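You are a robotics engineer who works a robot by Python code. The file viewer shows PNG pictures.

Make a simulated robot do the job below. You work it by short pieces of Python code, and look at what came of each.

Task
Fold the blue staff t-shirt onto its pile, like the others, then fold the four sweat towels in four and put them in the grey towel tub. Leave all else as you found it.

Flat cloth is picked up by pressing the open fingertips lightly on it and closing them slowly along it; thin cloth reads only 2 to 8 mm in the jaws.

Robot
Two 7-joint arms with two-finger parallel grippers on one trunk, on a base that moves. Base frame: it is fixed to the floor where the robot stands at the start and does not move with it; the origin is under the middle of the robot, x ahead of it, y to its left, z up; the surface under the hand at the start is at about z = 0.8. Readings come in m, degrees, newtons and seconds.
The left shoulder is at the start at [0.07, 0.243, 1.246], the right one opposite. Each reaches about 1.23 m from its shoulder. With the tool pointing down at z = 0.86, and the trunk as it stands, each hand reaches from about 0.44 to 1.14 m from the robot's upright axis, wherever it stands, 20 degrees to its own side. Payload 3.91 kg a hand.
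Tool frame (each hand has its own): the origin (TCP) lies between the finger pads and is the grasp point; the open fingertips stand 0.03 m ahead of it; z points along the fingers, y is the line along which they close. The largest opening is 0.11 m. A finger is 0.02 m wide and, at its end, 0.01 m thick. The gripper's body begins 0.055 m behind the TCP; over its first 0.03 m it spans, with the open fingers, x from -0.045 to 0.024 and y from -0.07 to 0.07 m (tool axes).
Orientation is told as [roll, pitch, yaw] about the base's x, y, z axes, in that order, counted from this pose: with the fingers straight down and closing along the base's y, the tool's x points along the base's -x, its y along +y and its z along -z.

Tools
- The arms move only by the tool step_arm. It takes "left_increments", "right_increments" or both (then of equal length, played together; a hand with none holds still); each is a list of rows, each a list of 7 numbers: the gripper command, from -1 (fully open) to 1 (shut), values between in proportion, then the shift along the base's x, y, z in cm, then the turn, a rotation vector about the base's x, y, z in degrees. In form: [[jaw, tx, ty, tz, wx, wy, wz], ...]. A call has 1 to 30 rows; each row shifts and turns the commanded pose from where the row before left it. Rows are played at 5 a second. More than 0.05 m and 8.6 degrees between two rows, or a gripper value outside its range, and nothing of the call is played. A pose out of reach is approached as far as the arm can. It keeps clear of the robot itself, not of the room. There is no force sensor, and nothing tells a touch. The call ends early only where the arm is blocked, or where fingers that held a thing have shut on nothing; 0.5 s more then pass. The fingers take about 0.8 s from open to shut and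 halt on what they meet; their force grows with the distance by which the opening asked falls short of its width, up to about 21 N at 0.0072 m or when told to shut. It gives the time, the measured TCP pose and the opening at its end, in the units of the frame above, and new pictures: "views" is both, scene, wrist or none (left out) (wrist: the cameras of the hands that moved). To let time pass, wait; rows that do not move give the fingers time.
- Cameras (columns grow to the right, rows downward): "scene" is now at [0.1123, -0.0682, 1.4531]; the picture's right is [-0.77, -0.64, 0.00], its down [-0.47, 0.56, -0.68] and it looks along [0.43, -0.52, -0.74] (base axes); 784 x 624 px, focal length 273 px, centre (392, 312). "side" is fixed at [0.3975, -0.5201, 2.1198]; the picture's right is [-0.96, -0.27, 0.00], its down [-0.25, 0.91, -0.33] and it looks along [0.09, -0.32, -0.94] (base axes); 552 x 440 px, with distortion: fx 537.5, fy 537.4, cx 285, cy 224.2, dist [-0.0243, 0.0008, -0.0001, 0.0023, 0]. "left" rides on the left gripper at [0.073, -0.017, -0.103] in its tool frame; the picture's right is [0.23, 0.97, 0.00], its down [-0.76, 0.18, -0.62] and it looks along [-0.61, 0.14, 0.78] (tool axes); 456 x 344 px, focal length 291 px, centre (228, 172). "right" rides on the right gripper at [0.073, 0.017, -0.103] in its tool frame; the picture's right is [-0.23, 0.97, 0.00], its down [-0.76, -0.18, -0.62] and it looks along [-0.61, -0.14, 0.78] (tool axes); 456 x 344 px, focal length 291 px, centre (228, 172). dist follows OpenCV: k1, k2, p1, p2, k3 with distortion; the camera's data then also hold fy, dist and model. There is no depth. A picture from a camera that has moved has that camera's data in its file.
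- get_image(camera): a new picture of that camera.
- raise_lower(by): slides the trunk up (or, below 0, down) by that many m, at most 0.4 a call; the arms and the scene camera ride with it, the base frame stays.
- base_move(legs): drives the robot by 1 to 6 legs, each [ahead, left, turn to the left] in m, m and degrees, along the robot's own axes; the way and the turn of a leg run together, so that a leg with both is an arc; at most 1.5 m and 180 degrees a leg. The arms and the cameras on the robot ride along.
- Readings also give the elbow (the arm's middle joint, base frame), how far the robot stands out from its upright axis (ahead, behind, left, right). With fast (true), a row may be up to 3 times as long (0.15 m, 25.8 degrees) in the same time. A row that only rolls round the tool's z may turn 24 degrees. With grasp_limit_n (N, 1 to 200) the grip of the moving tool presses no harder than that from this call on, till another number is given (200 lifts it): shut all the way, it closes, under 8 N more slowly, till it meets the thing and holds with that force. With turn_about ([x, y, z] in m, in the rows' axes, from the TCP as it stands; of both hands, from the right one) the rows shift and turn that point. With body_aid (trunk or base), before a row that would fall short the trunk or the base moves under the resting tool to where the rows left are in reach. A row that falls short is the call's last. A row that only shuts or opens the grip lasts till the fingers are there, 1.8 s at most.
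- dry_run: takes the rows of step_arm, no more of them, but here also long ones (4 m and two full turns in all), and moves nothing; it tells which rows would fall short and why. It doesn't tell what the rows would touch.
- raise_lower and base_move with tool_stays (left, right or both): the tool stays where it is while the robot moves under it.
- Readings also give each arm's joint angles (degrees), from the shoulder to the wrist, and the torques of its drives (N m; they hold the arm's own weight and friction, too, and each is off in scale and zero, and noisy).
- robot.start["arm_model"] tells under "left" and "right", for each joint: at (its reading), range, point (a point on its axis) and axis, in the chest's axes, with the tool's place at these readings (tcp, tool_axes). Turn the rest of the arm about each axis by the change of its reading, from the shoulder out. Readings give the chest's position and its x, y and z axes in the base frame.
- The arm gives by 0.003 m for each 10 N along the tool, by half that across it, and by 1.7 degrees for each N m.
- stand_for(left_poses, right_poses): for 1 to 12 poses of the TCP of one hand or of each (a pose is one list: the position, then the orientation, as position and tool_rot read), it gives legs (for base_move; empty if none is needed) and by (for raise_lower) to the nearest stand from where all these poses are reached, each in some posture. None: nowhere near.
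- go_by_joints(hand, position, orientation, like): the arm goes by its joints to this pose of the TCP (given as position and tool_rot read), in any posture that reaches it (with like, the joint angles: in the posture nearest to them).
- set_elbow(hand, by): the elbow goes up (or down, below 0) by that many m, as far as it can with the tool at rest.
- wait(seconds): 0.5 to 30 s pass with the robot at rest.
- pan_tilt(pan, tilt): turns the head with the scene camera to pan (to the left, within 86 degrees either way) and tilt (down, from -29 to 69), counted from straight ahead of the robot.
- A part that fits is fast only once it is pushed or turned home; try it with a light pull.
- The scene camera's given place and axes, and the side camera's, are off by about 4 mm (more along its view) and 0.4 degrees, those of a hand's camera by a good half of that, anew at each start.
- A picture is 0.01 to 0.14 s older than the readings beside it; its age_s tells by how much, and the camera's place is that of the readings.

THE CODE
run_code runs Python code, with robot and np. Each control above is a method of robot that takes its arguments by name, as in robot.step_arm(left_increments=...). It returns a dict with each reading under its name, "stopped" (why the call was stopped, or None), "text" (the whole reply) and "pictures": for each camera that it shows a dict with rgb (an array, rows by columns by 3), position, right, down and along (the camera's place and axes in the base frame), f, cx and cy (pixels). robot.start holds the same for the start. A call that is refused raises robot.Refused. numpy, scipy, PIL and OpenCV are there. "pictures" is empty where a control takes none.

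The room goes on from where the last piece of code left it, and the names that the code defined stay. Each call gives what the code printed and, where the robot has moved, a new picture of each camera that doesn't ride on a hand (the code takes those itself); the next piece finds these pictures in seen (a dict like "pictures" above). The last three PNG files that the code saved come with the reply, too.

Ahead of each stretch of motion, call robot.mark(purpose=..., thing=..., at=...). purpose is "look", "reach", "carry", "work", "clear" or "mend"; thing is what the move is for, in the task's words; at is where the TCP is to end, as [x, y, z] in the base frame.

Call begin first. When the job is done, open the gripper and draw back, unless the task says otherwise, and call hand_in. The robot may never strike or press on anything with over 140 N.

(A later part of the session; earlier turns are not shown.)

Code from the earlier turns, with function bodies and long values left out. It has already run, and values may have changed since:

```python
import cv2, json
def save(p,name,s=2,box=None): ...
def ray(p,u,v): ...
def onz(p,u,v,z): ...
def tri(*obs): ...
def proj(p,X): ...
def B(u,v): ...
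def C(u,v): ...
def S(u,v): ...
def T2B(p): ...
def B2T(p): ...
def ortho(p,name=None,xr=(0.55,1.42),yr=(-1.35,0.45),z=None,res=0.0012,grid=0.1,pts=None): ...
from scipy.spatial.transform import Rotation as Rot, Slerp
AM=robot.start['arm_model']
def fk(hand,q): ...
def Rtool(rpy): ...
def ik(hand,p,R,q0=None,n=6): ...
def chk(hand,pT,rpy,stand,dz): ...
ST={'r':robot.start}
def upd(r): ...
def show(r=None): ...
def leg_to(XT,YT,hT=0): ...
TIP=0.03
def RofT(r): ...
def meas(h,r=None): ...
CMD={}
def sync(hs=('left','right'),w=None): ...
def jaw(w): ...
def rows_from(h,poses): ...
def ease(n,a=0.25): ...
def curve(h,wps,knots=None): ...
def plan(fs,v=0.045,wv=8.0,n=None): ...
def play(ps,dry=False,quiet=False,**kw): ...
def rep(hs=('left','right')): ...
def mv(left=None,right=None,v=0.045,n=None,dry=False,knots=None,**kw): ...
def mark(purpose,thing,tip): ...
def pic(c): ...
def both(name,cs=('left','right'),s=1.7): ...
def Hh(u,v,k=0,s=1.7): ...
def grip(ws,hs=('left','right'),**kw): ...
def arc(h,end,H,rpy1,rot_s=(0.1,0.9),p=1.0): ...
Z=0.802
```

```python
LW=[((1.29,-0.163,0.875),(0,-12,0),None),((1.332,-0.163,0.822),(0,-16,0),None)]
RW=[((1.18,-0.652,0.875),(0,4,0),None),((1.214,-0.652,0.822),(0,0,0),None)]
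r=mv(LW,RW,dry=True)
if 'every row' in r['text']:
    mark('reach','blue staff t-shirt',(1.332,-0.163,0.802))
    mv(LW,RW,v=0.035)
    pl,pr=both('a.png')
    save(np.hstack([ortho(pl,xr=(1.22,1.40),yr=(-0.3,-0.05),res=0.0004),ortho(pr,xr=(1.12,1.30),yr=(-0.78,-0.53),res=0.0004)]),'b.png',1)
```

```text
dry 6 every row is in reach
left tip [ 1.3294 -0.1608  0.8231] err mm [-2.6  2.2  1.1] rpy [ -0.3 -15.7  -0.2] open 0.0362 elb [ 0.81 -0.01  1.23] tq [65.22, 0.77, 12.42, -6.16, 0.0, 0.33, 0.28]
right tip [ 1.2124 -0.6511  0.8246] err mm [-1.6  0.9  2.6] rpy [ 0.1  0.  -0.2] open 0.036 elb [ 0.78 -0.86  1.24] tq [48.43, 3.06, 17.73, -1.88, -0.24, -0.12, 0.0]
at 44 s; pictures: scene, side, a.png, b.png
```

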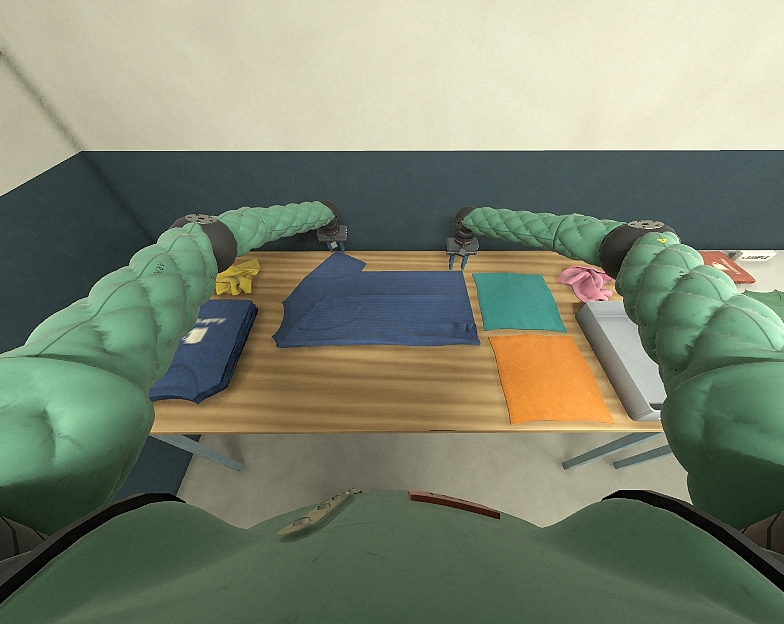

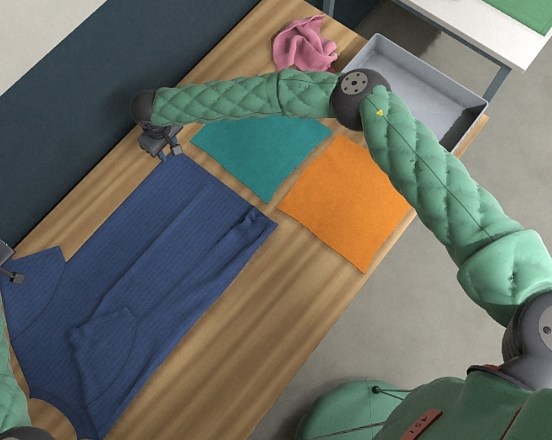

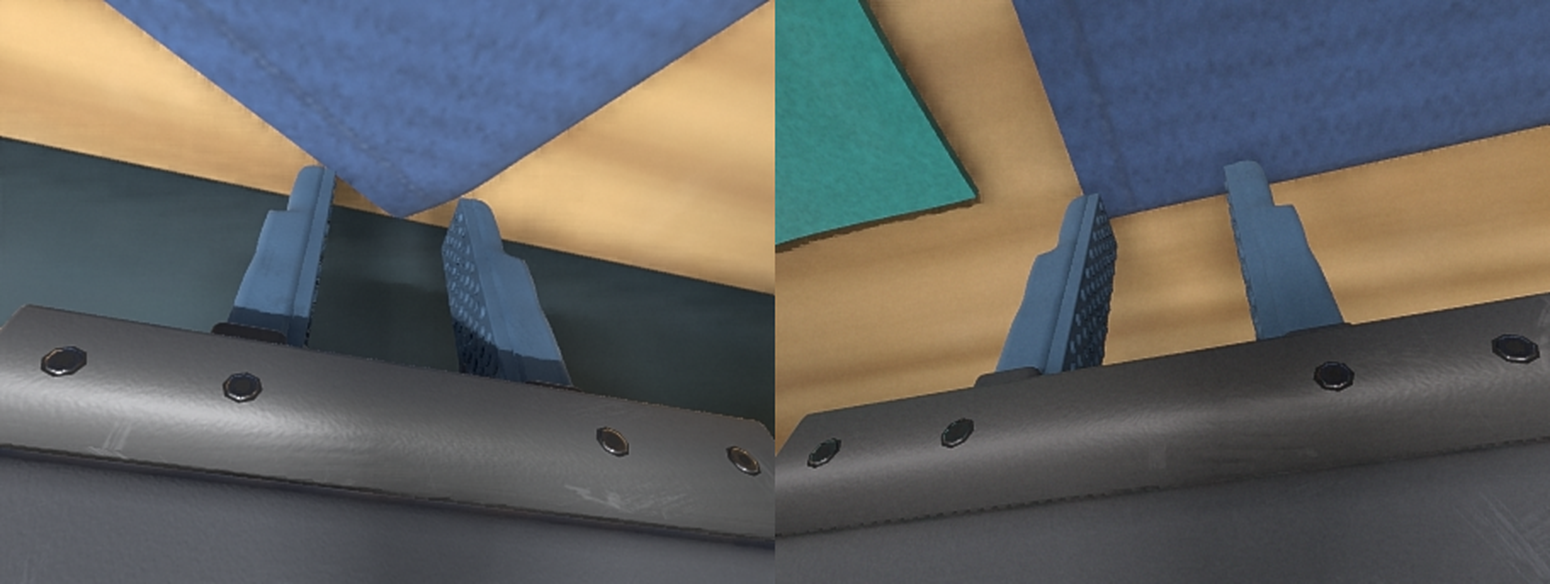

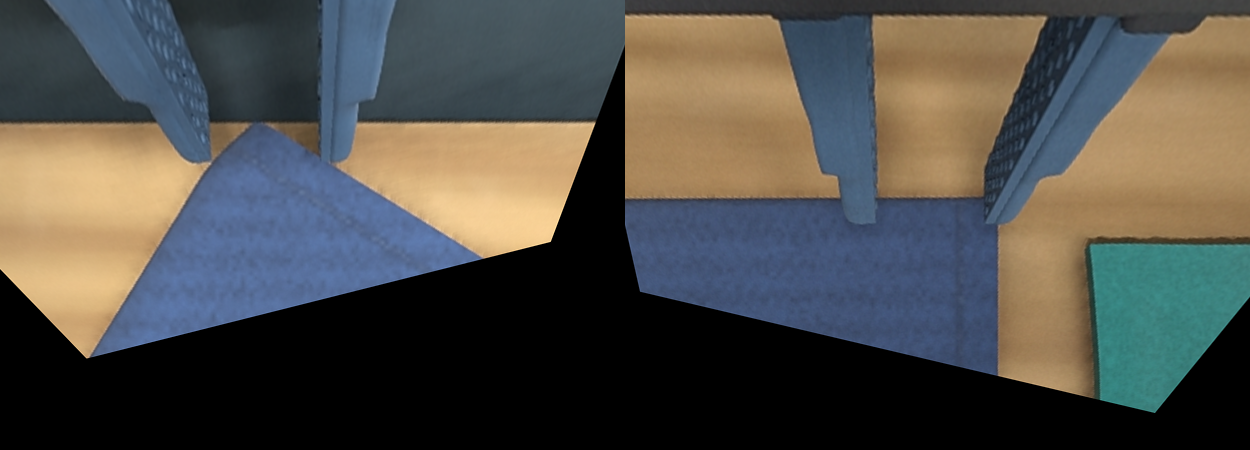

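```python
def pinch(shift,hs=('left','right'),step=0.005,quiet=False,**kw):
    # close in small steps; shift: dict hand-> total tip shift while closing
    w0=max(CMD[h][2] for h in hs); n=int(np.ceil(w0/step)); ps={}
    for h in hs:
        t,R,w=CMD[h]; d=np.array(shift.get(h,(0,0,0)),float)
        ps[h]=[(t+d*min(1,(i+1)/(n-1)),R,w*(1-(i+1)/n)) for i in range(n)]
    return play(ps,quiet=quiet,**kw)
mark('work','blue staff t-shirt',(1.328,-0.166,0.802))
mv([((1.328,-0.166,0.802),None,None)],[((1.2095,-0.651,0.798),None,None)],n=3)
pinch({'left':(0,-0.003,0),'right':(0,0.012,0)})
pl,pr=both('a.png')
```

```text
left tip [ 1.326  -0.1637  0.8047] err mm [-2.   2.3  2.7] rpy [ -0.3 -15.8  -0.1] open 0.0362 elb [ 0.81 -0.02  1.22] tq [60.58, -0.71, 11.25, -3.95, -0.13, -0.03, 0.32]
right tip [ 1.2079 -0.6496  0.8027] err mm [-1.6  1.4  4.7] rpy [ 0.  -0.1 -0.2] open 0.036 elb [ 0.78 -0.85  1.23] tq [43.2, 2.2, 13.78, -1.14, 0.33, -0.46, -0.08]
left tip [ 1.3265 -0.1663  0.8046] err mm [-1.5  2.7  2.6] rpy [ -0. -16.  -0.] open 0.0041 elb [ 0.81 -0.03  1.22] tq [59.4, 0.59, 10.83, -5.23, 0.09, -0.05, 0.17]
right tip [ 1.2083 -0.6383  0.8026] err mm [-1.2  0.7  4.6] rpy [-0.3  0.1 -0.2] open 0.0041 elb [ 0.78 -0.84  1.23] tq [43.59, 2.5, 14.61, -0.47, 0.25, -0.05, -0.13]
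at 51 s; pictures: scene, side, a.png
```

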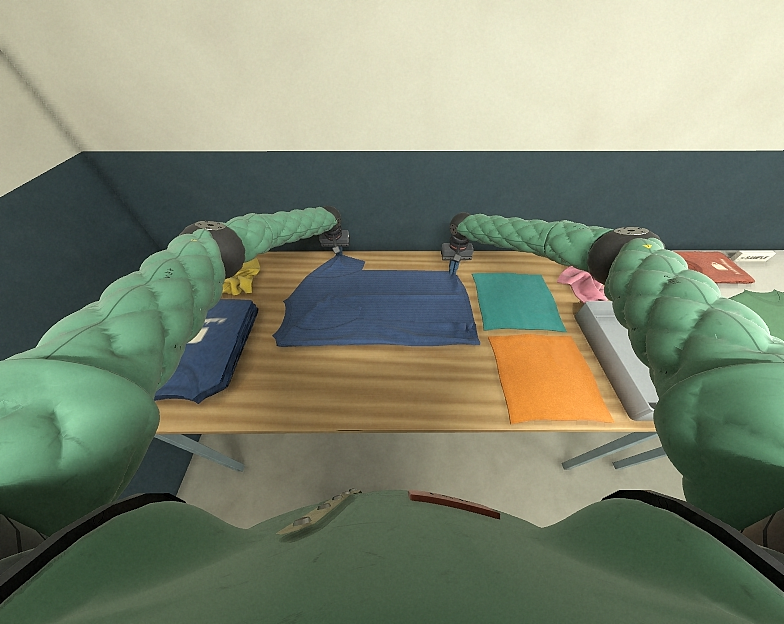

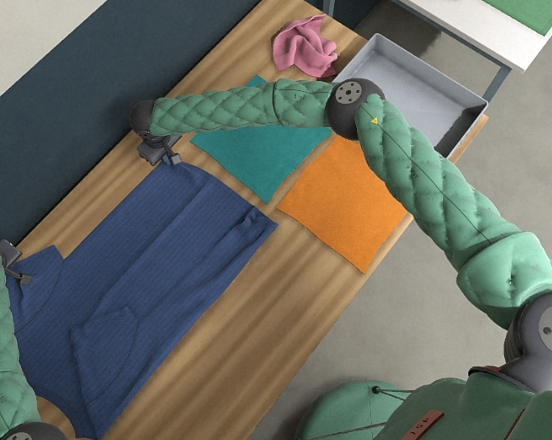

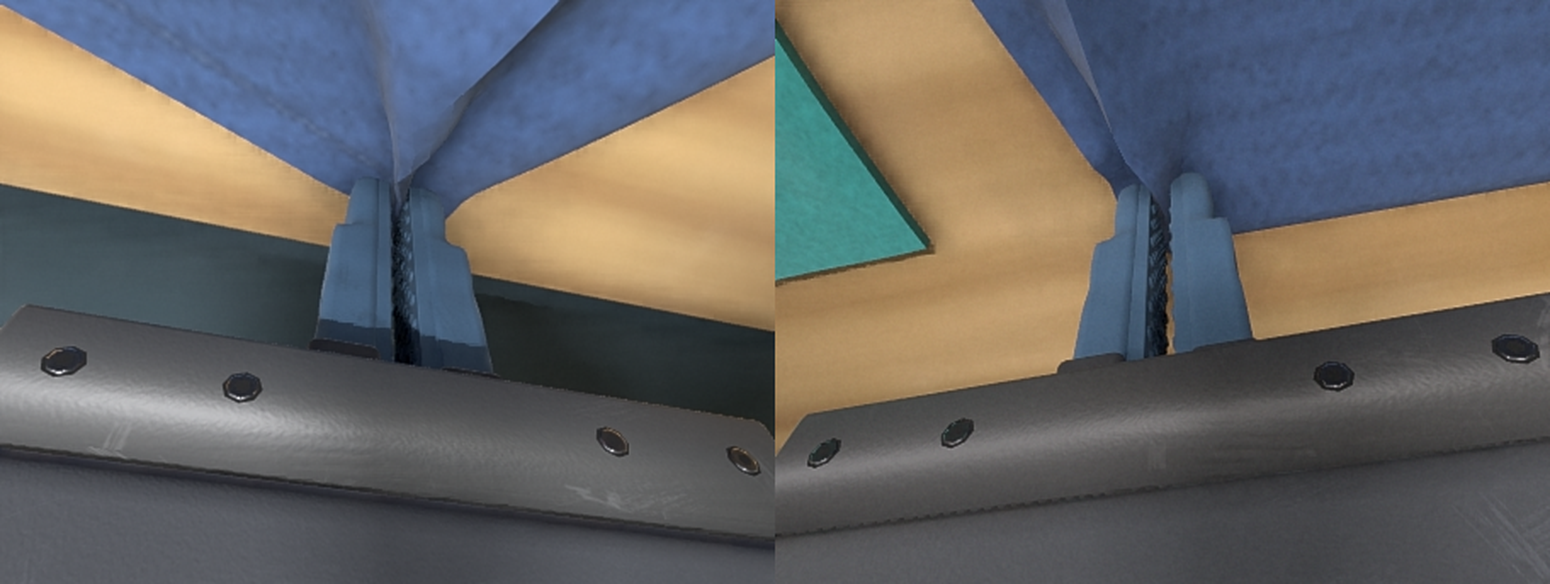

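```python
LW=[((1.275,-0.169,Z+0.095),(0,-20,0),None),((1.19,-0.169,Z+0.175),(0,-28,0),None),((1.125,-0.169,Z+0.168),(0,-36,0),None),((1.05,-0.169,Z+0.097),(0,-43,0),None),((0.975,-0.169,Z+0.022),(0,-46,0),None)]
RW=[((1.195,-0.639,Z+0.038),(0,-12,0),None),((1.165,-0.639,Z+0.066),(0,-26,0),None),((1.14,-0.639,Z+0.063),(0,-36,0),None),((1.118,-0.639,Z+0.043),(0,-43,0),None),((1.095,-0.641,Z+0.02),(0,-46,0),None)]
kn=[0,.21,.43,.57,.78,1]
r=mv(LW,RW,v=0.028,knots=kn,dry=True)
if 'every row' in r['text']:
    mark('work','blue staff t-shirt',LW[-1][0])
    mv(LW,RW,v=0.028,knots=kn)
    pl,pr=both('a.png'); ortho(pic('side'),'b.png',yr=(-0.8,0.1),res=0.0009); ortho(pic('scene'),'c.png',yr=(-0.8,0.1),res=0.0009);
```

```text
dry 26 every row is in reach
left tip [ 0.9736 -0.1676  0.8253] err mm [-1.4  1.4  1.3] rpy [ -0.3 -46.    0.4] open 0.0041 elb [0.67 0.24 1.24] tq [40.15, 4.06, 15.01, 5.82, -0.45, -0.43, 0.26]
right tip [ 1.0933 -0.64    0.825 ] err mm [-1.7  1.   3. ] rpy [ -0.3 -46.1   0.1] open 0.0041 elb [ 0.67 -1.    1.21] tq [35.68, 9.51, 19.64, 2.24, -0.93, -0.31, -0.13]
at 57 s; pictures: scene, side, a.png, b.png, c.png
```

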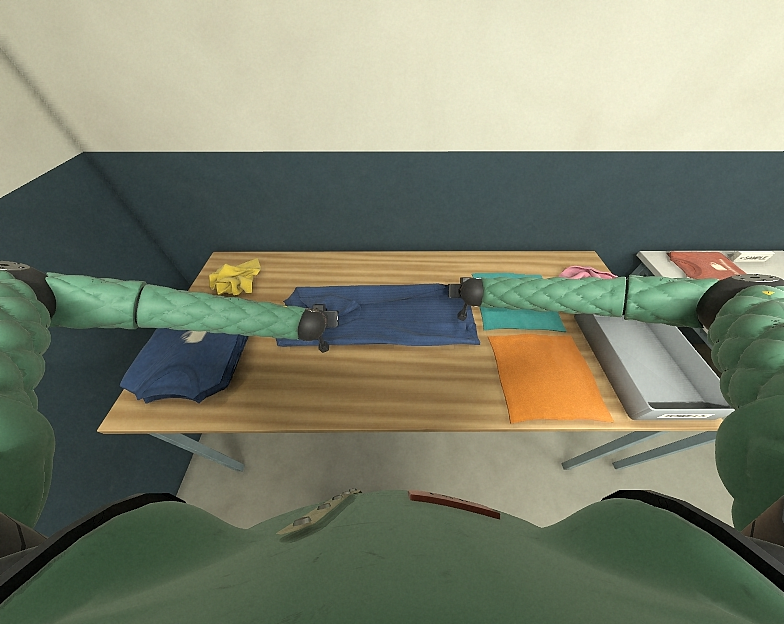

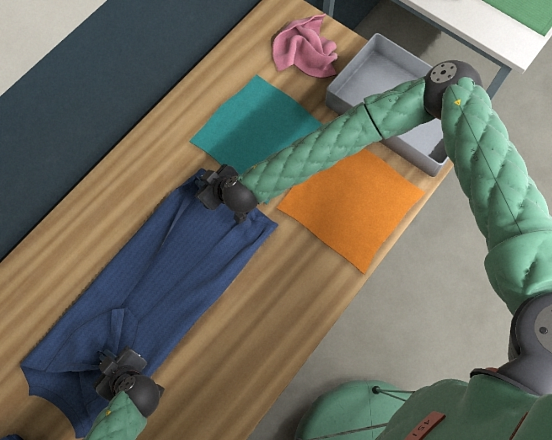

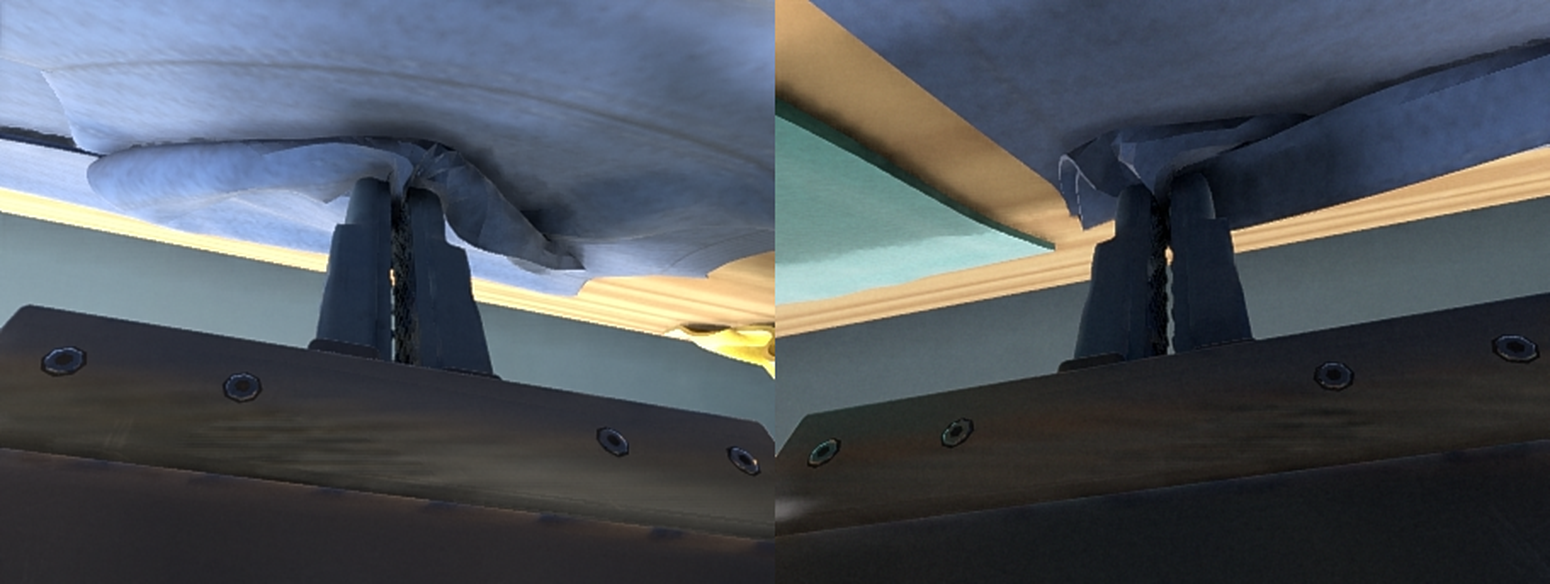

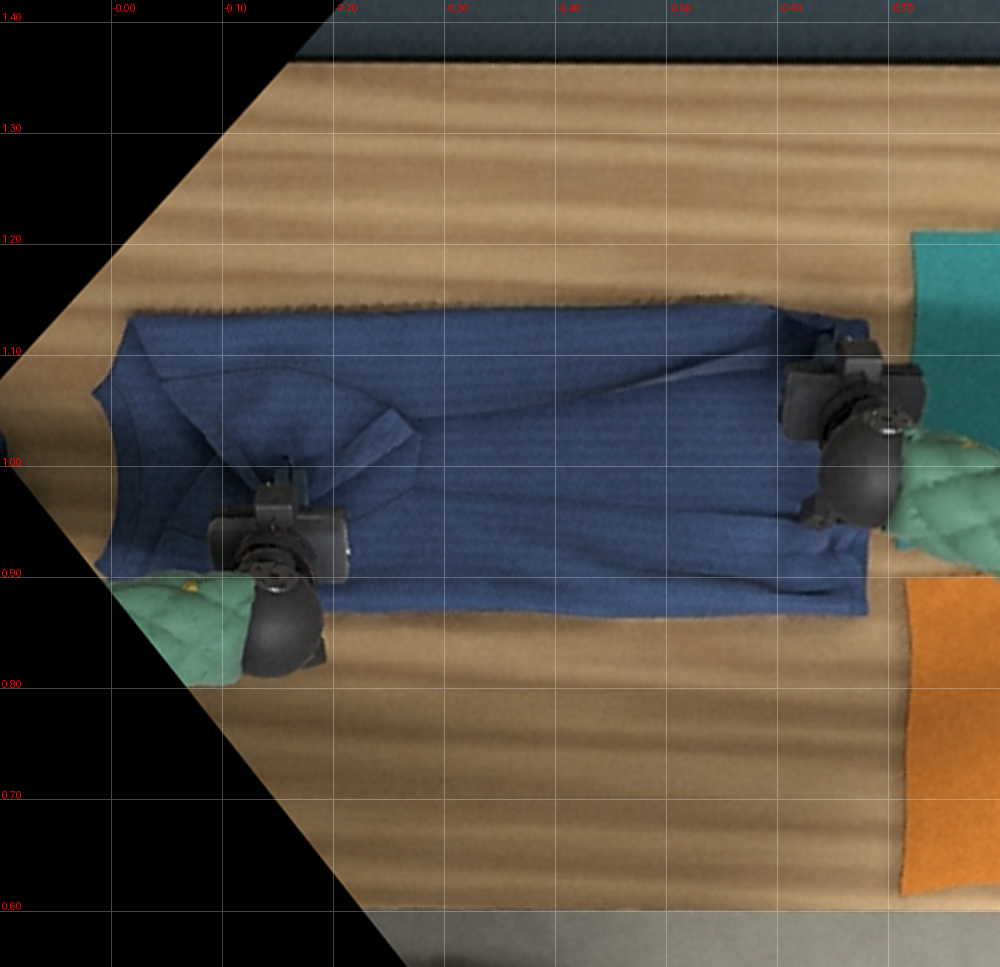

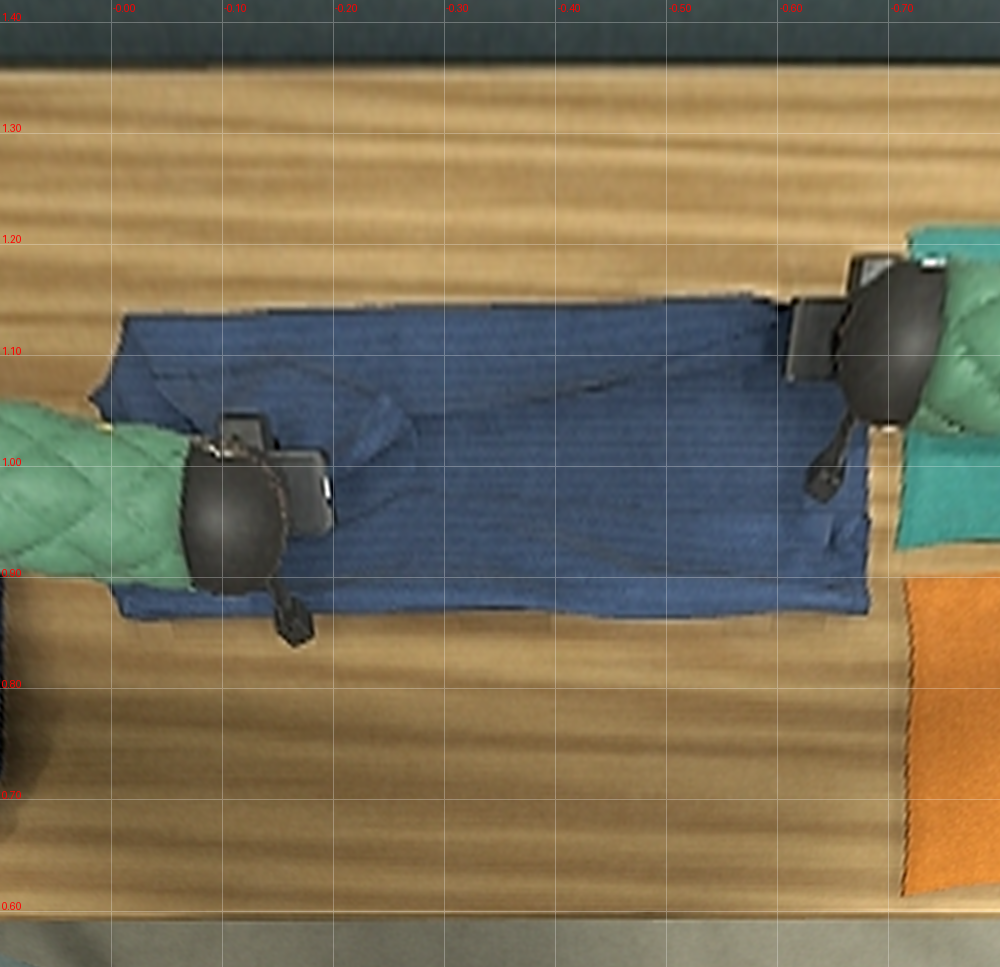

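```python
mv([((0.968,-0.169,Z+0.02),None,None)],[((1.075,-0.643,Z+0.017),None,None)],n=2,quiet=True)
mark('clear','blue staff t-shirt',(0.92,-0.10,0.93))
grip([0.04],quiet=True)
mv([((0.945,-0.165,Z+0.05),(0,-42,0),None),((0.91,-0.12,Z+0.14),(0,-15,0),None)],[((1.052,-0.643,Z+0.047),(0,-42,0),None),((0.99,-0.60,Z+0.14),(0,-15,0),None)],v=0.035)
pl,pr=both('a.png'); ortho(pic('side'),'b.png',yr=(-0.8,0.1),res=0.0009); ortho(pic('scene'),'c.png',yr=(-0.8,0.1),res=0.0009);
```

```text
left tip [ 0.909  -0.1181  0.9433] err mm [-1.   1.9  1.3] rpy [ -0.2 -15.1   0.2] open 0.04 elb [0.63 0.29 1.37] tq [38.21, -2.55, 17.0, 0.83, -0.36, -0.1, 0.23]
right tip [ 0.9881 -0.5984  0.945 ] err mm [-1.9  1.6  3. ] rpy [ -0.1 -15.    0.2] open 0.04 elb [ 0.68 -1.02  1.31] tq [33.92, 2.82, 21.94, 0.81, -0.33, -0.12, -0.08]
at 61 s; pictures: scene, side, a.png, b.png, c.png
```

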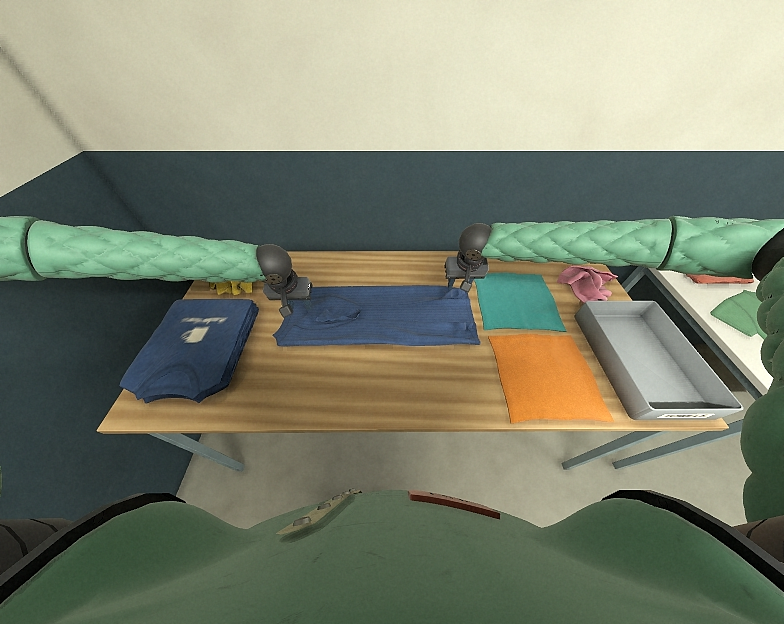

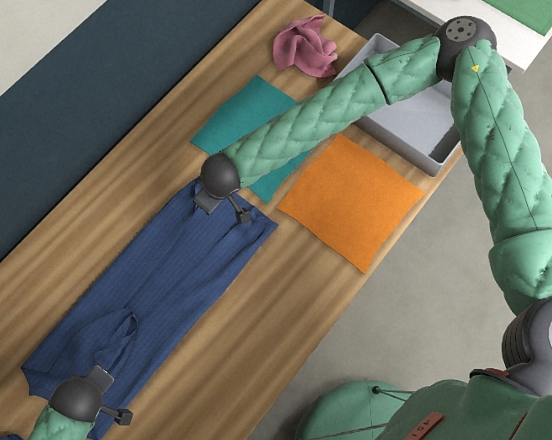

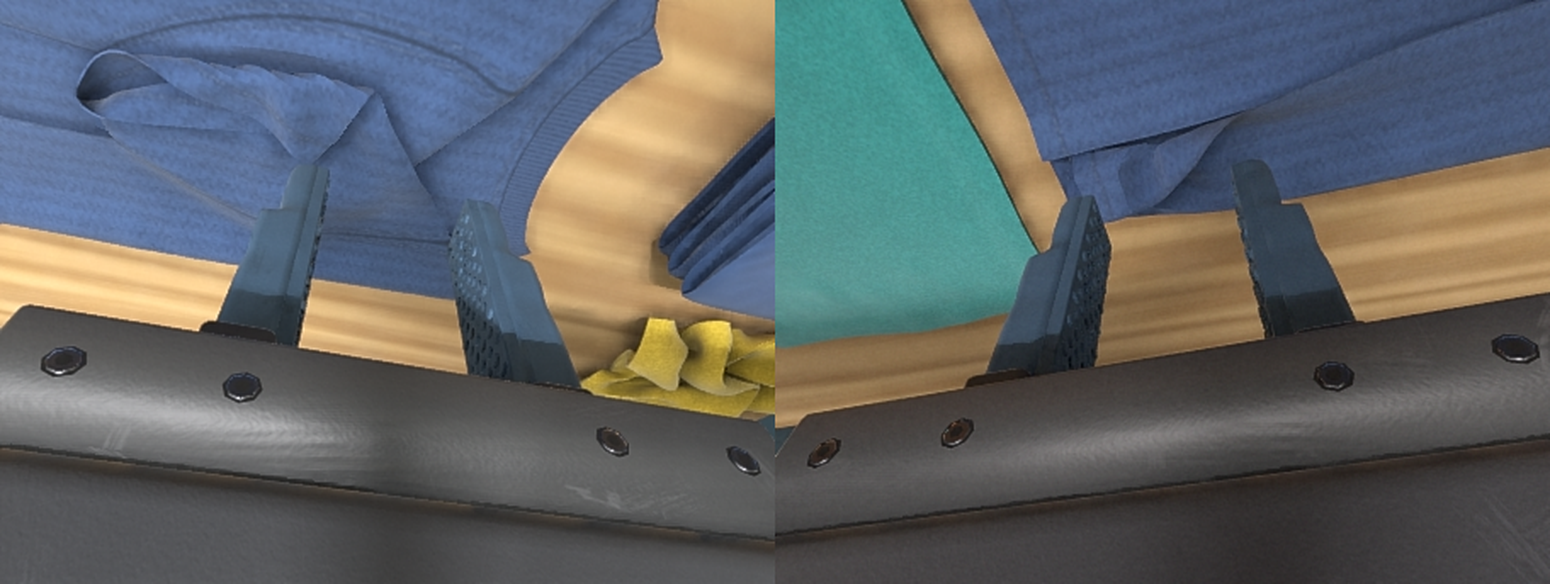

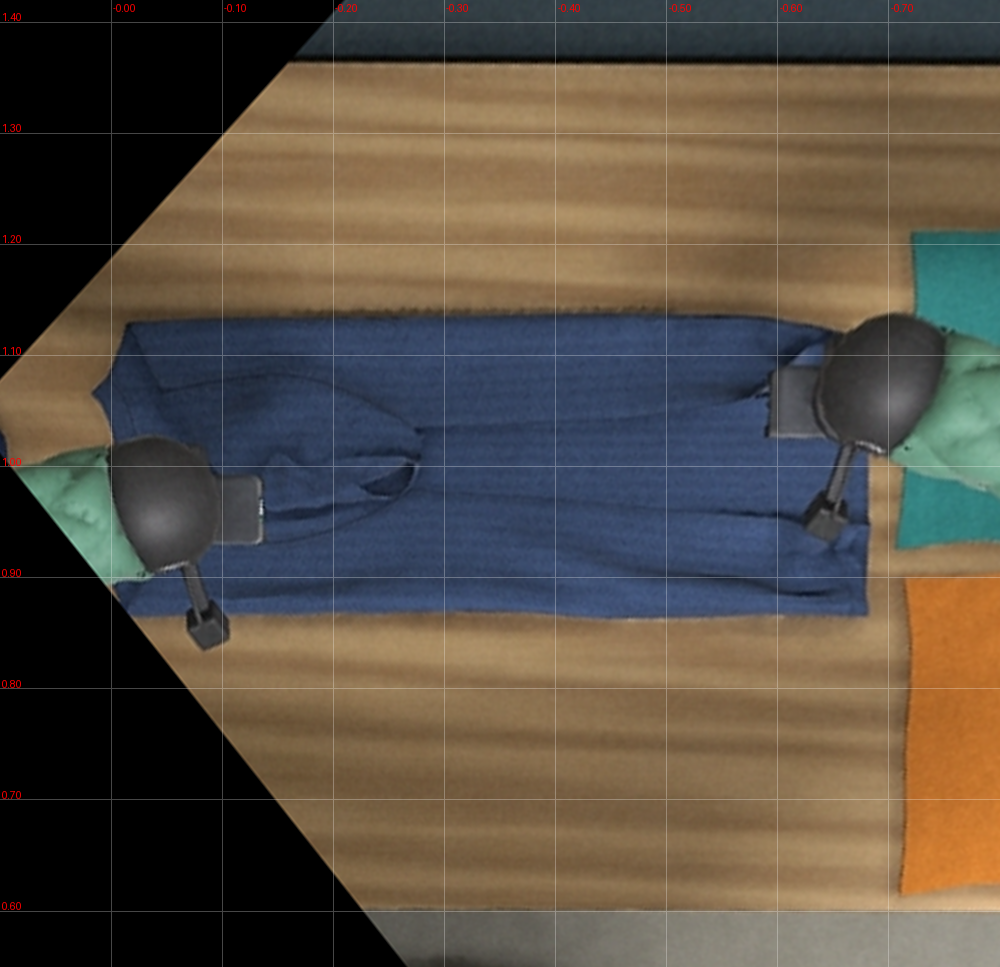

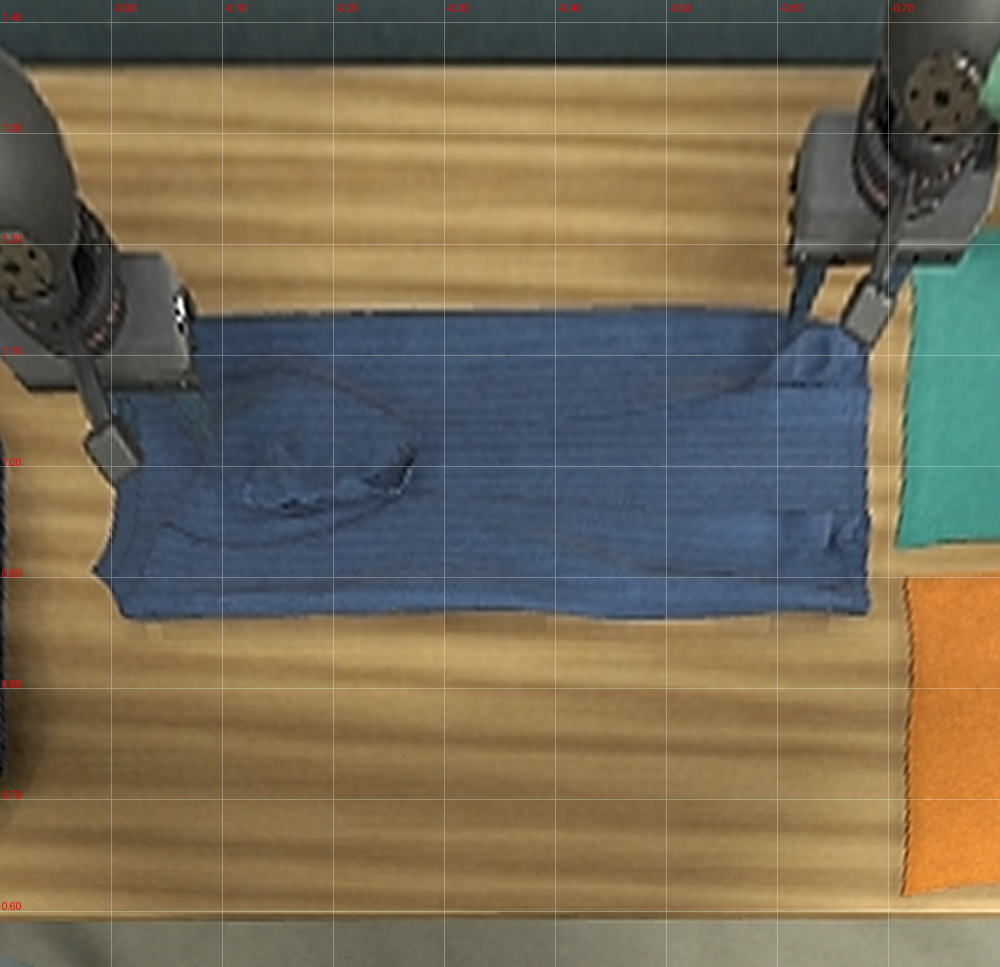

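```python
s=seen['scene']
o,d=ray(s,85,153); o=B2T(o); d=B2T(d); print('wall corner',o+d*(1.38-o[0])/d[0])
def RY(yaw,ax,tilt):  # yaw first, then tilt about a table axis
    return Rot.from_euler(ax,tilt,degrees=True).as_matrix()@Rtool((0,0,yaw))
def arm_geo(hand):
    m=AM[hand]; return np.array(m['point'][1])
def feas(hand,tip,R,stand,q0=None,n=3):
    X,Y,hd,dz=stand; Rz=Rot.from_euler('z',hd,degrees=True).as_matrix()
    p=Rz.T@(np.array(tip)-R[:,2]*TIP-[X,Y,1.245+dz])-[0.009,0,0]
    e,q=ik(hand,p,Rz.T@R,q0,n); pts=[Rz@(x+[0.009,0,0])+[X,Y,1.245+dz] for x in fk(hand,q)[2]]
    return e,q,pts
def quick(hand,tip,R,stand):
    X,Y,hd,dz=stand; Rz=Rot.from_euler('z',hd,degrees=True).as_matrix()
    sh=Rz@(arm_geo(hand)+[0.009,0,0])+[X,Y,1.245+dz]; w=np.array(tip)-R[:,2]*0.22
    return np.linalg.norm(w-sh)
# tilt about X: +angle -> fingers point to +Y
for far in('right','left'):
  near='left' if far=='right' else 'right'; res=[]
  for X in(0.232,0.29):
   for Y in np.arange(-0.7,-0.1,0.05):
    for hd in(-30,-20,-10,0,10,20,30,40):
     for dz in(0.12,0.0):
      st=(X,Y,hd,dz); m=0
      for h,x in((far,1.105),(near,0.875)):
        m=max(m,quick(h,(x,-0.04,0.805),RY(90,'x',-35),st),quick(h,(x,-0.635,0.83),RY(90,'x',45),st))
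      res.append((round(m,3),st))
  res.sort(); print(far,[(a,tuple(np.round(b,2).tolist())) for a,b in res[:4]],[(a,tuple(np.round(b,2).tolist())) for a,b in res if b[2]==0][:3])
  st=(0.232,-0.386,0,0.12); print([[round(quick(h,(x,y,0.81),RY(90,'x',t),st),3) for y,t in((-0.04,-35),(-0.635,45))] for h,x in((far,1.105),(near,0.875))])
```

```text
wall corner [1.38       0.64622264 1.19583591]
right [(np.float64(0.945), (0.29, -0.45, 40.0, 0.0)), (np.float64(0.951), (0.29, -0.4, 30.0, 0.0)), (np.float64(0.959), (0.29, -0.35, 20.0, 0.0)), (np.float64(0.967), (0.29, -0.4, 40.0, 0.0))] [(np.float64(0.977), (0.29, -0.25, 0.0, 0.0)), (np.float64(1.006), (0.29, -0.3, 0.0, 0.0)), (np.float64(1.015), (0.29, -0.25, 0.0, 0.12))]
[[np.float64(1.136), np.float64(0.914)], [np.float64(0.721), np.float64(0.956)]]
left [(np.float64(0.956), (0.29, -0.3, -30.0, 0.0)), (np.float64(0.965), (0.29, -0.35, -20.0, 0.0)), (np.float64(0.969), (0.29, -0.35, -30.0, 0.0)), (np.float64(0.974), (0.29, -0.4, -10.0, 0.0))] [(np.float64(0.984), (0.29, -0.45, 0.0, 0.0)), (np.float64(1.006), (0.29, -0.5, 0.0, 0.0)), (np.float64(1.015), (0.29, -0.4, 0.0, 0.0))]
[[np.float64(0.914), np.float64(1.109)], [np.float64(0.987), np.float64(0.72)]]
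at 61 s; pictures: none, as the robot has not moved
```

```python
def seg_d(a,b,c,d):
    t=np.linspace(0,1,15)[:,None]; A=a+(b-a)*t; Bq=c+(d-c)*t
    return np.min(np.linalg.norm(A[:,None]-Bq[None],axis=2))
def trace(hand,poses,st,q0):
    out=[]; q=np.array(q0)
    for tip,R in poses:
        e,q,pts=feas(hand,tip,R,st,q,n=1); out.append((e,q,pts))
    return out
def foldposes(x,yaw,t0,t1):
    ps=[((x,-0.04,0.9),RY(yaw/2,'x',t0/2))]
    for s in np.linspace(0,1,7):
        y=-0.04-0.595*s; h=0.3*(1-abs(2*s-1))+0.02*s
        ps.append(((x,y,0.803+h),RY(yaw,'x',t0+(t1-t0)*s)))
    return ps
st=(0.29,-0.28,15,0.05)
r=ST['r']; print(r['left_joint angles'],r['right_joint angles'])
for h,x in(('left',0.875),('right',1.105)):
    for yaw,t0,t1 in((90,-35,45),(-90,-25,58)):
        o=trace(h,foldposes(x,yaw,t0,t1),st,r[h+'_joint angles'])
        print(h,yaw,[round(float(a[0]),1) for a in o]); print('   ',o[1][1].round(),o[4][1].round(),o[-1][1].round())
```

```text
[93.7, 56.6, -119.4, 121.6, 60.9, -61.4, 74.4] [83.3, 48.9, -104.2, 111.5, 63.3, -67.8, 69.6]
left 90 [0.0, 0.0, 0.0, 0.0, 0.0, 1.1, 5.3, 16.1]
    [  72.   47. -103.  108.   99.  -45.  125.] [ 121.    0. -115.  108.  115.  -65.  169.] [  60.  -20.  -97.   76.   55. -112.  169.]
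left -90 [0.0, 0.0, 0.0, 0.0, 0.0, 0.0, 8.7, 20.8]
    [  79.   43. -111.  110.   90.  -47.  -43.] [ 105.    1. -101.  105.  102.  -92.   -4.] [  65.  -20. -103.   77.   62. -112.   -6.]
right 90 [0.0, 0.0, 0.0, 0.0, 0.0, 0.0, 0.0, 0.0]
    [  79.    2. -111.   57.   82. -100.  -17.] [ 93.  53. -91. 104.  95. -87. -24.] [ 59.  76. -87.  86. 137. -53. -94.]
right -90 [0.0, 0.0, 0.0, 0.0, 0.0, 0.0, 0.0, 0.0]
    [  65.    8.  -81.   63.   57. -107.  159.] [ 62.  51. -49. 105.  85. -97. 153.] [ 18.  67. -33.  81. 132. -66.  85.]
at 61 s; pictures: none, as the robot has not moved
```

```python
import time
def rod(a,th):
    K=np.array([[0,-a[2],a[1]],[a[2],0,-a[0]],[-a[1],a[0],0]]); return np.eye(3)+np.sin(th)*K+(1-np.cos(th))*K@K
MM={h:dict(ax=np.array(AM[h]['axis'])/np.linalg.norm(AM[h]['axis'],axis=1)[:,None],pt=np.array(AM[h]['point']),at=np.radians(AM[h]['at']),rg=np.radians(AM[h]['range']),tcp=np.array(AM[h]['tcp']),Rt=np.array(AM[h]['tool_axes']).T) for h in('left','right')}
def fk2(h,q):
    m=MM[h]; R=np.eye(3); t=np.zeros(3); P_=np.zeros((7,3)); A=np.zeros((7,3))
    for i in range(7):
        p=m['pt'][i]; P_[i]=R@p+t; A[i]=R@m['ax'][i]; Ri=rod(m['ax'][i],q[i]-m['at'][i]); t=R@(p-Ri@p)+t; R=R@Ri
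    return R@m['tcp']+t,R@m['Rt'],P_,A
def ik2(h,p,R,q0,it=40):
    m=MM[h]; lo=m['rg'][:,0]+.04; hi=m['rg'][:,1]-.04; q=np.clip(np.radians(q0),lo,hi)
    for k in range(it):
        pp,RR,P_,A=fk2(h,q); e=np.r_[p-pp,0.3*cv2.Rodrigues(R@RR.T)[0].ravel()]
        if np.linalg.norm(e)<5e-4: break
        J=np.vstack([np.cross(A,pp-P_).T,0.3*A.T]); free=np.ones(7,bool)
        for _ in range(3):
            Jf=J*free; dq=Jf.T@np.linalg.solve(Jf@Jf.T+4e-4*np.eye(6),e)
            bad=((q<=lo+1e-6)&(dq<0))|((q>=hi-1e-6)&(dq>0))
            if not bad.any(): break
            free&=~bad
        q=np.clip(q+dq*min(1,0.35/max(1e-9,np.abs(dq).max())),lo,hi)
    return np.linalg.norm(e)*100,np.degrees(q),P_
def trace(h,poses,st,q0):
    X,Y,hd,dz=st; Rz=rod([0,0,1],np.radians(hd)); o=np.array([X,Y,1.245+dz])+Rz@[0.009,0,0]; q=np.array(q0); out=[]
    for tip,R in poses:
        e,q,P_=ik2(h,Rz.T@(np.array(tip)-R[:,2]*TIP-o),Rz.T@R,q); out.append((e,q,P_@Rz.T+o))
    return out
t0_=time.time(); res=[]
for far in('right','left'):
  near='left' if far=='right' else 'right'
  for Y in np.arange(-0.65,-0.2,0.075):
    for hd in((-10,0,10,20,30) if far=='right' else (-30,-20,-10,0,10)):
      for dz in(0.0,0.12):
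        st=(0.29,Y,hd,dz); best={}
        if max(quick(far,(1.105,-0.04,0.805),RY(90,'x',-25),st),quick(far,(1.105,-0.635,0.83),RY(90,'x',45),st))>1.04: continue
        for h,x in((far,1.105),(near,0.875)):
            best[h]=min((max(a[0] for a in trace(h,foldposes(x,yaw,t0,t1)[:],st,r[h+'_joint angles'])[1:]),yaw) for yaw,t0,t1 in((90,-35,45),(-90,-25,50)))
        res.append((round(max(b[0] for b in best.values()),1),far,np.round(st,2).tolist(),{h:(round(b[0],1),b[1]) for h,b in best.items()}))
res.sort(key=lambda a:a[0]); print(time.time()-t0_)
for a in res[:14]: print(a)
```

```text
6.117707014083862
(np.float64(1.6), 'left', [0.29, -0.5, 10.0, 0.0], {'left': (np.float64(1.1), 90), 'right': (np.float64(1.6), 90)})
(np.float64(1.8), 'left', [0.29, -0.43, 0.0, 0.12], {'left': (np.float64(1.6), 90), 'right': (np.float64(1.8), -90)})
(np.float64(2.2), 'right', [0.29, -0.35, 0.0, 0.0], {'right': (np.float64(0.5), -90), 'left': (np.float64(2.2), -90)})
(np.float64(2.2), 'left', [0.29, -0.28, -20.0, 0.0], {'left': (np.float64(0.0), -90), 'right': (np.float64(2.2), -90)})
(np.float64(3.0), 'left', [0.29, -0.43, 0.0, 0.0], {'left': (np.float64(0.0), 90), 'right': (np.float64(3.0), 90)})
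(np.float64(3.2), 'left', [0.29, -0.35, -10.0, 0.0], {'left': (np.float64(0.0), -90), 'right': (np.float64(3.2), -90)})
(np.float64(3.4), 'right', [0.29, -0.28, -10.0, 0.0], {'right': (np.float64(3.4), -90), 'left': (np.float64(0.7), -90)})
(np.float64(3.6), 'left', [0.29, -0.5, 10.0, 0.12], {'left': (np.float64(3.6), 90), 'right': (np.float64(3.5), -90)})
(np.float64(3.8), 'right', [0.29, -0.43, 10.0, 0.0], {'right': (np.float64(0.0), -90), 'left': (np.float64(3.8), -90)})
(np.float64(4.1), 'right', [0.29, -0.5, 20.0, 0.0], {'right': (np.float64(0.0), -90), 'left': (np.float64(4.1), 90)})
(np.float64(5.5), 'right', [0.29, -0.28, -10.0, 0.12], {'right': (np.float64(5.5), -90), 'left': (np.float64(1.3), -90)})
(np.float64(6.2), 'left', [0.29, -0.43, 10.0, 0.0], {'left': (np.float64(6.2), 90), 'right': (np.float64(0.0), 90)})
(np.float64(6.3), 'right', [0.29, -0.28, 0.0, 0.12], {'right': (np.float64(0.0), -90), 'left': (np.float64(6.3), 90)})
(np.float64(6.5), 'left', [0.29, -0.5, 0.0, 0.0], {'left': (np.float64(0.0), 90), 'right': (np.float64(6.5), -90)})
at 61 s; pictures: none, as the robot has not moved
```

```python
res=[]; t0_=time.time()
for X in(0.29,0.33):
  for Y in np.arange(-0.45,-0.2,0.04):
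    for hd in(-10,-5,0,5,10):
      for dz in(0.0,0.06,0.12):
        st=(X,Y,hd,dz); br=(0,); bl=(0,)
        for yaw,t1 in((-90,58),(90,45)):
            for t0 in((-25,-15,-5) if yaw<0 else (-35,-25,-15)):
                if quick('right',(1.105,-0.04,0.805),RY(90,'x',t0),st)>1.025: continue
                if max(a[0] for a in trace('right',foldposes(1.105,yaw,t0,t1),st,r['right_joint angles'])[1:])<0.1:
                    br=max(br,(t1-t0,yaw,t0,t1)); break
        if br[0]==0: continue
        for yaw,t0 in((-90,-27),(90,-38)):
            for t1 in((58,45,35) if yaw<0 else (45,35,25)):
                if max(a[0] for a in trace('left',foldposes(0.875,yaw,t0,t1),st,r['left_joint angles'])[1:])<0.1:
                    bl=max(bl,(t1-t0,yaw,t0,t1)); break
        res.append((min(br[0],bl[0]),np.round(st,2).tolist(),'R',br,'L',bl))
res.sort(key=lambda a:-a[0]); print(time.time()-t0_)
for a in res[:24]: print(a)
```

```text
29.561670064926147
(72, [0.29, -0.45, 10.0, 0.0], 'R', (73, -90, -15, 58), 'L', (72, -90, -27, 45))
(72, [0.29, -0.41, 5.0, 0.0], 'R', (73, -90, -15, 58), 'L', (72, -90, -27, 45))
(72, [0.29, -0.41, 5.0, 0.06], 'R', (73, -90, -15, 58), 'L', (72, -90, -27, 45))
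(72, [0.29, -0.37, 0.0, 0.0], 'R', (73, -90, -15, 58), 'L', (72, -90, -27, 45))
(72, [0.29, -0.33, -5.0, 0.0], 'R', (73, -90, -15, 58), 'L', (72, -90, -27, 45))
(72, [0.33, -0.45, 5.0, 0.0], 'R', (73, -90, -15, 58), 'L', (72, -90, -27, 45))
(72, [0.33, -0.45, 10.0, 0.0], 'R', (83, -90, -25, 58), 'L', (72, -90, -27, 45))
(72, [0.33, -0.45, 10.0, 0.06], 'R', (73, -90, -15, 58), 'L', (72, -90, -27, 45))
(72, [0.33, -0.45, 10.0, 0.12], 'R', (73, -90, -15, 58), 'L', (72, -90, -27, 45))
(72, [0.33, -0.41, 5.0, 0.0], 'R', (83, -90, -25, 58), 'L', (72, -90, -27, 45))
(72, [0.33, -0.41, 5.0, 0.06], 'R', (73, -90, -15, 58), 'L', (72, -90, -27, 45))
(72, [0.33, -0.41, 5.0, 0.12], 'R', (73, -90, -15, 58), 'L', (72, -90, -27, 45))
(72, [0.33, -0.37, 0.0, 0.0], 'R', (73, -90, -15, 58), 'L', (72, -90, -27, 45))
(72, [0.33, -0.37, 0.0, 0.06], 'R', (73, -90, -15, 58), 'L', (72, -90, -27, 45))
(72, [0.33, -0.37, 0.0, 0.12], 'R', (73, -90, -15, 58), 'L', (72, -90, -27, 45))
(72, [0.33, -0.33, -5.0, 0.0], 'R', (73, -90, -15, 58), 'L', (72, -90, -27, 45))
(72, [0.33, -0.33, -5.0, 0.06], 'R', (73, -90, -15, 58), 'L', (72, -90, -27, 45))
(72, [0.33, -0.33, -5.0, 0.12], 'R', (73, -90, -15, 58), 'L', (72, -90, -27, 45))
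(72, [0.33, -0.29, -10.0, 0.0], 'R', (73, -90, -15, 58), 'L', (72, -90, -27, 45))
(72, [0.33, -0.29, -10.0, 0.06], 'R', (73, -90, -15, 58), 'L', (72, -90, -27, 45))
(63, [0.29, -0.45, 5.0, 0.0], 'R', (63, -90, -5, 58), 'L', (72, -90, -27, 45))
(63, [0.29, -0.45, 5.0, 0.06], 'R', (63, -90, -5, 58), 'L', (72, -90, -27, 45))
(63, [0.29, -0.45, 10.0, 0.06], 'R', (63, -90, -5, 58), 'L', (72, -90, -27, 45))
(63, [0.29, -0.45, 10.0, 0.12], 'R', (63, -90, -5, 58), 'L', (72, -90, -27, 45))
at 61 s; pictures: none, as the robot has not moved
```

```python
mark('reach','blue staff t-shirt',(0.875,-0.04,0.81))
upd(robot.base_move(legs=[leg_to(0.325,-0.37)])); show(); sync()
ortho(pic('side'),'a.png',xr=(0.8,1.2),yr=(-0.3,0.1),res=0.0005,grid=0.05,z=0.81); ortho(pic('scene'),'b.png',xr=(0.8,1.2),yr=(-0.3,0.1),res=0.0005,grid=0.05,z=0.81);
RL0=RY(-90,'x',-22); RR0=RY(-90,'x',-15)
LW=[((0.90,-0.03,0.92),RY(-60,'x',-15),0.05),((0.872,-0.04,0.85),RL0,0.045)]
RW=[((1.11,-0.16,0.93),RY(-60,'x',-10),0.05),((1.108,-0.04,0.85),RR0,0.045)]
mv(LW,RW,dry=True,knots=[0,.68,1]);
```

```text
left T [ 0.9928 -0.0979  0.9737] rpy [ -0.2 -15.3   0.5] open 0.04 elbowT [0.721 0.306 1.367] q [93.7, 56.7, -119.4, 121.8, 60.8, -61.4, 74.6]
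right T [ 1.0745 -0.5782  0.9757] rpy [ -0.1 -15.2   0.5] open 0.04 elbowT [ 0.781 -0.997  1.311] q [83.3, 49.0, -104.1, 111.7, 63.2, -67.8, 69.7]
standT [ 0.3285 -0.372 ] head 0.25 chest z 1.3634 stopped None t 62.9
dry 19 every row is in reach
at 63 s; pictures: scene, side, a.png, b.png
```

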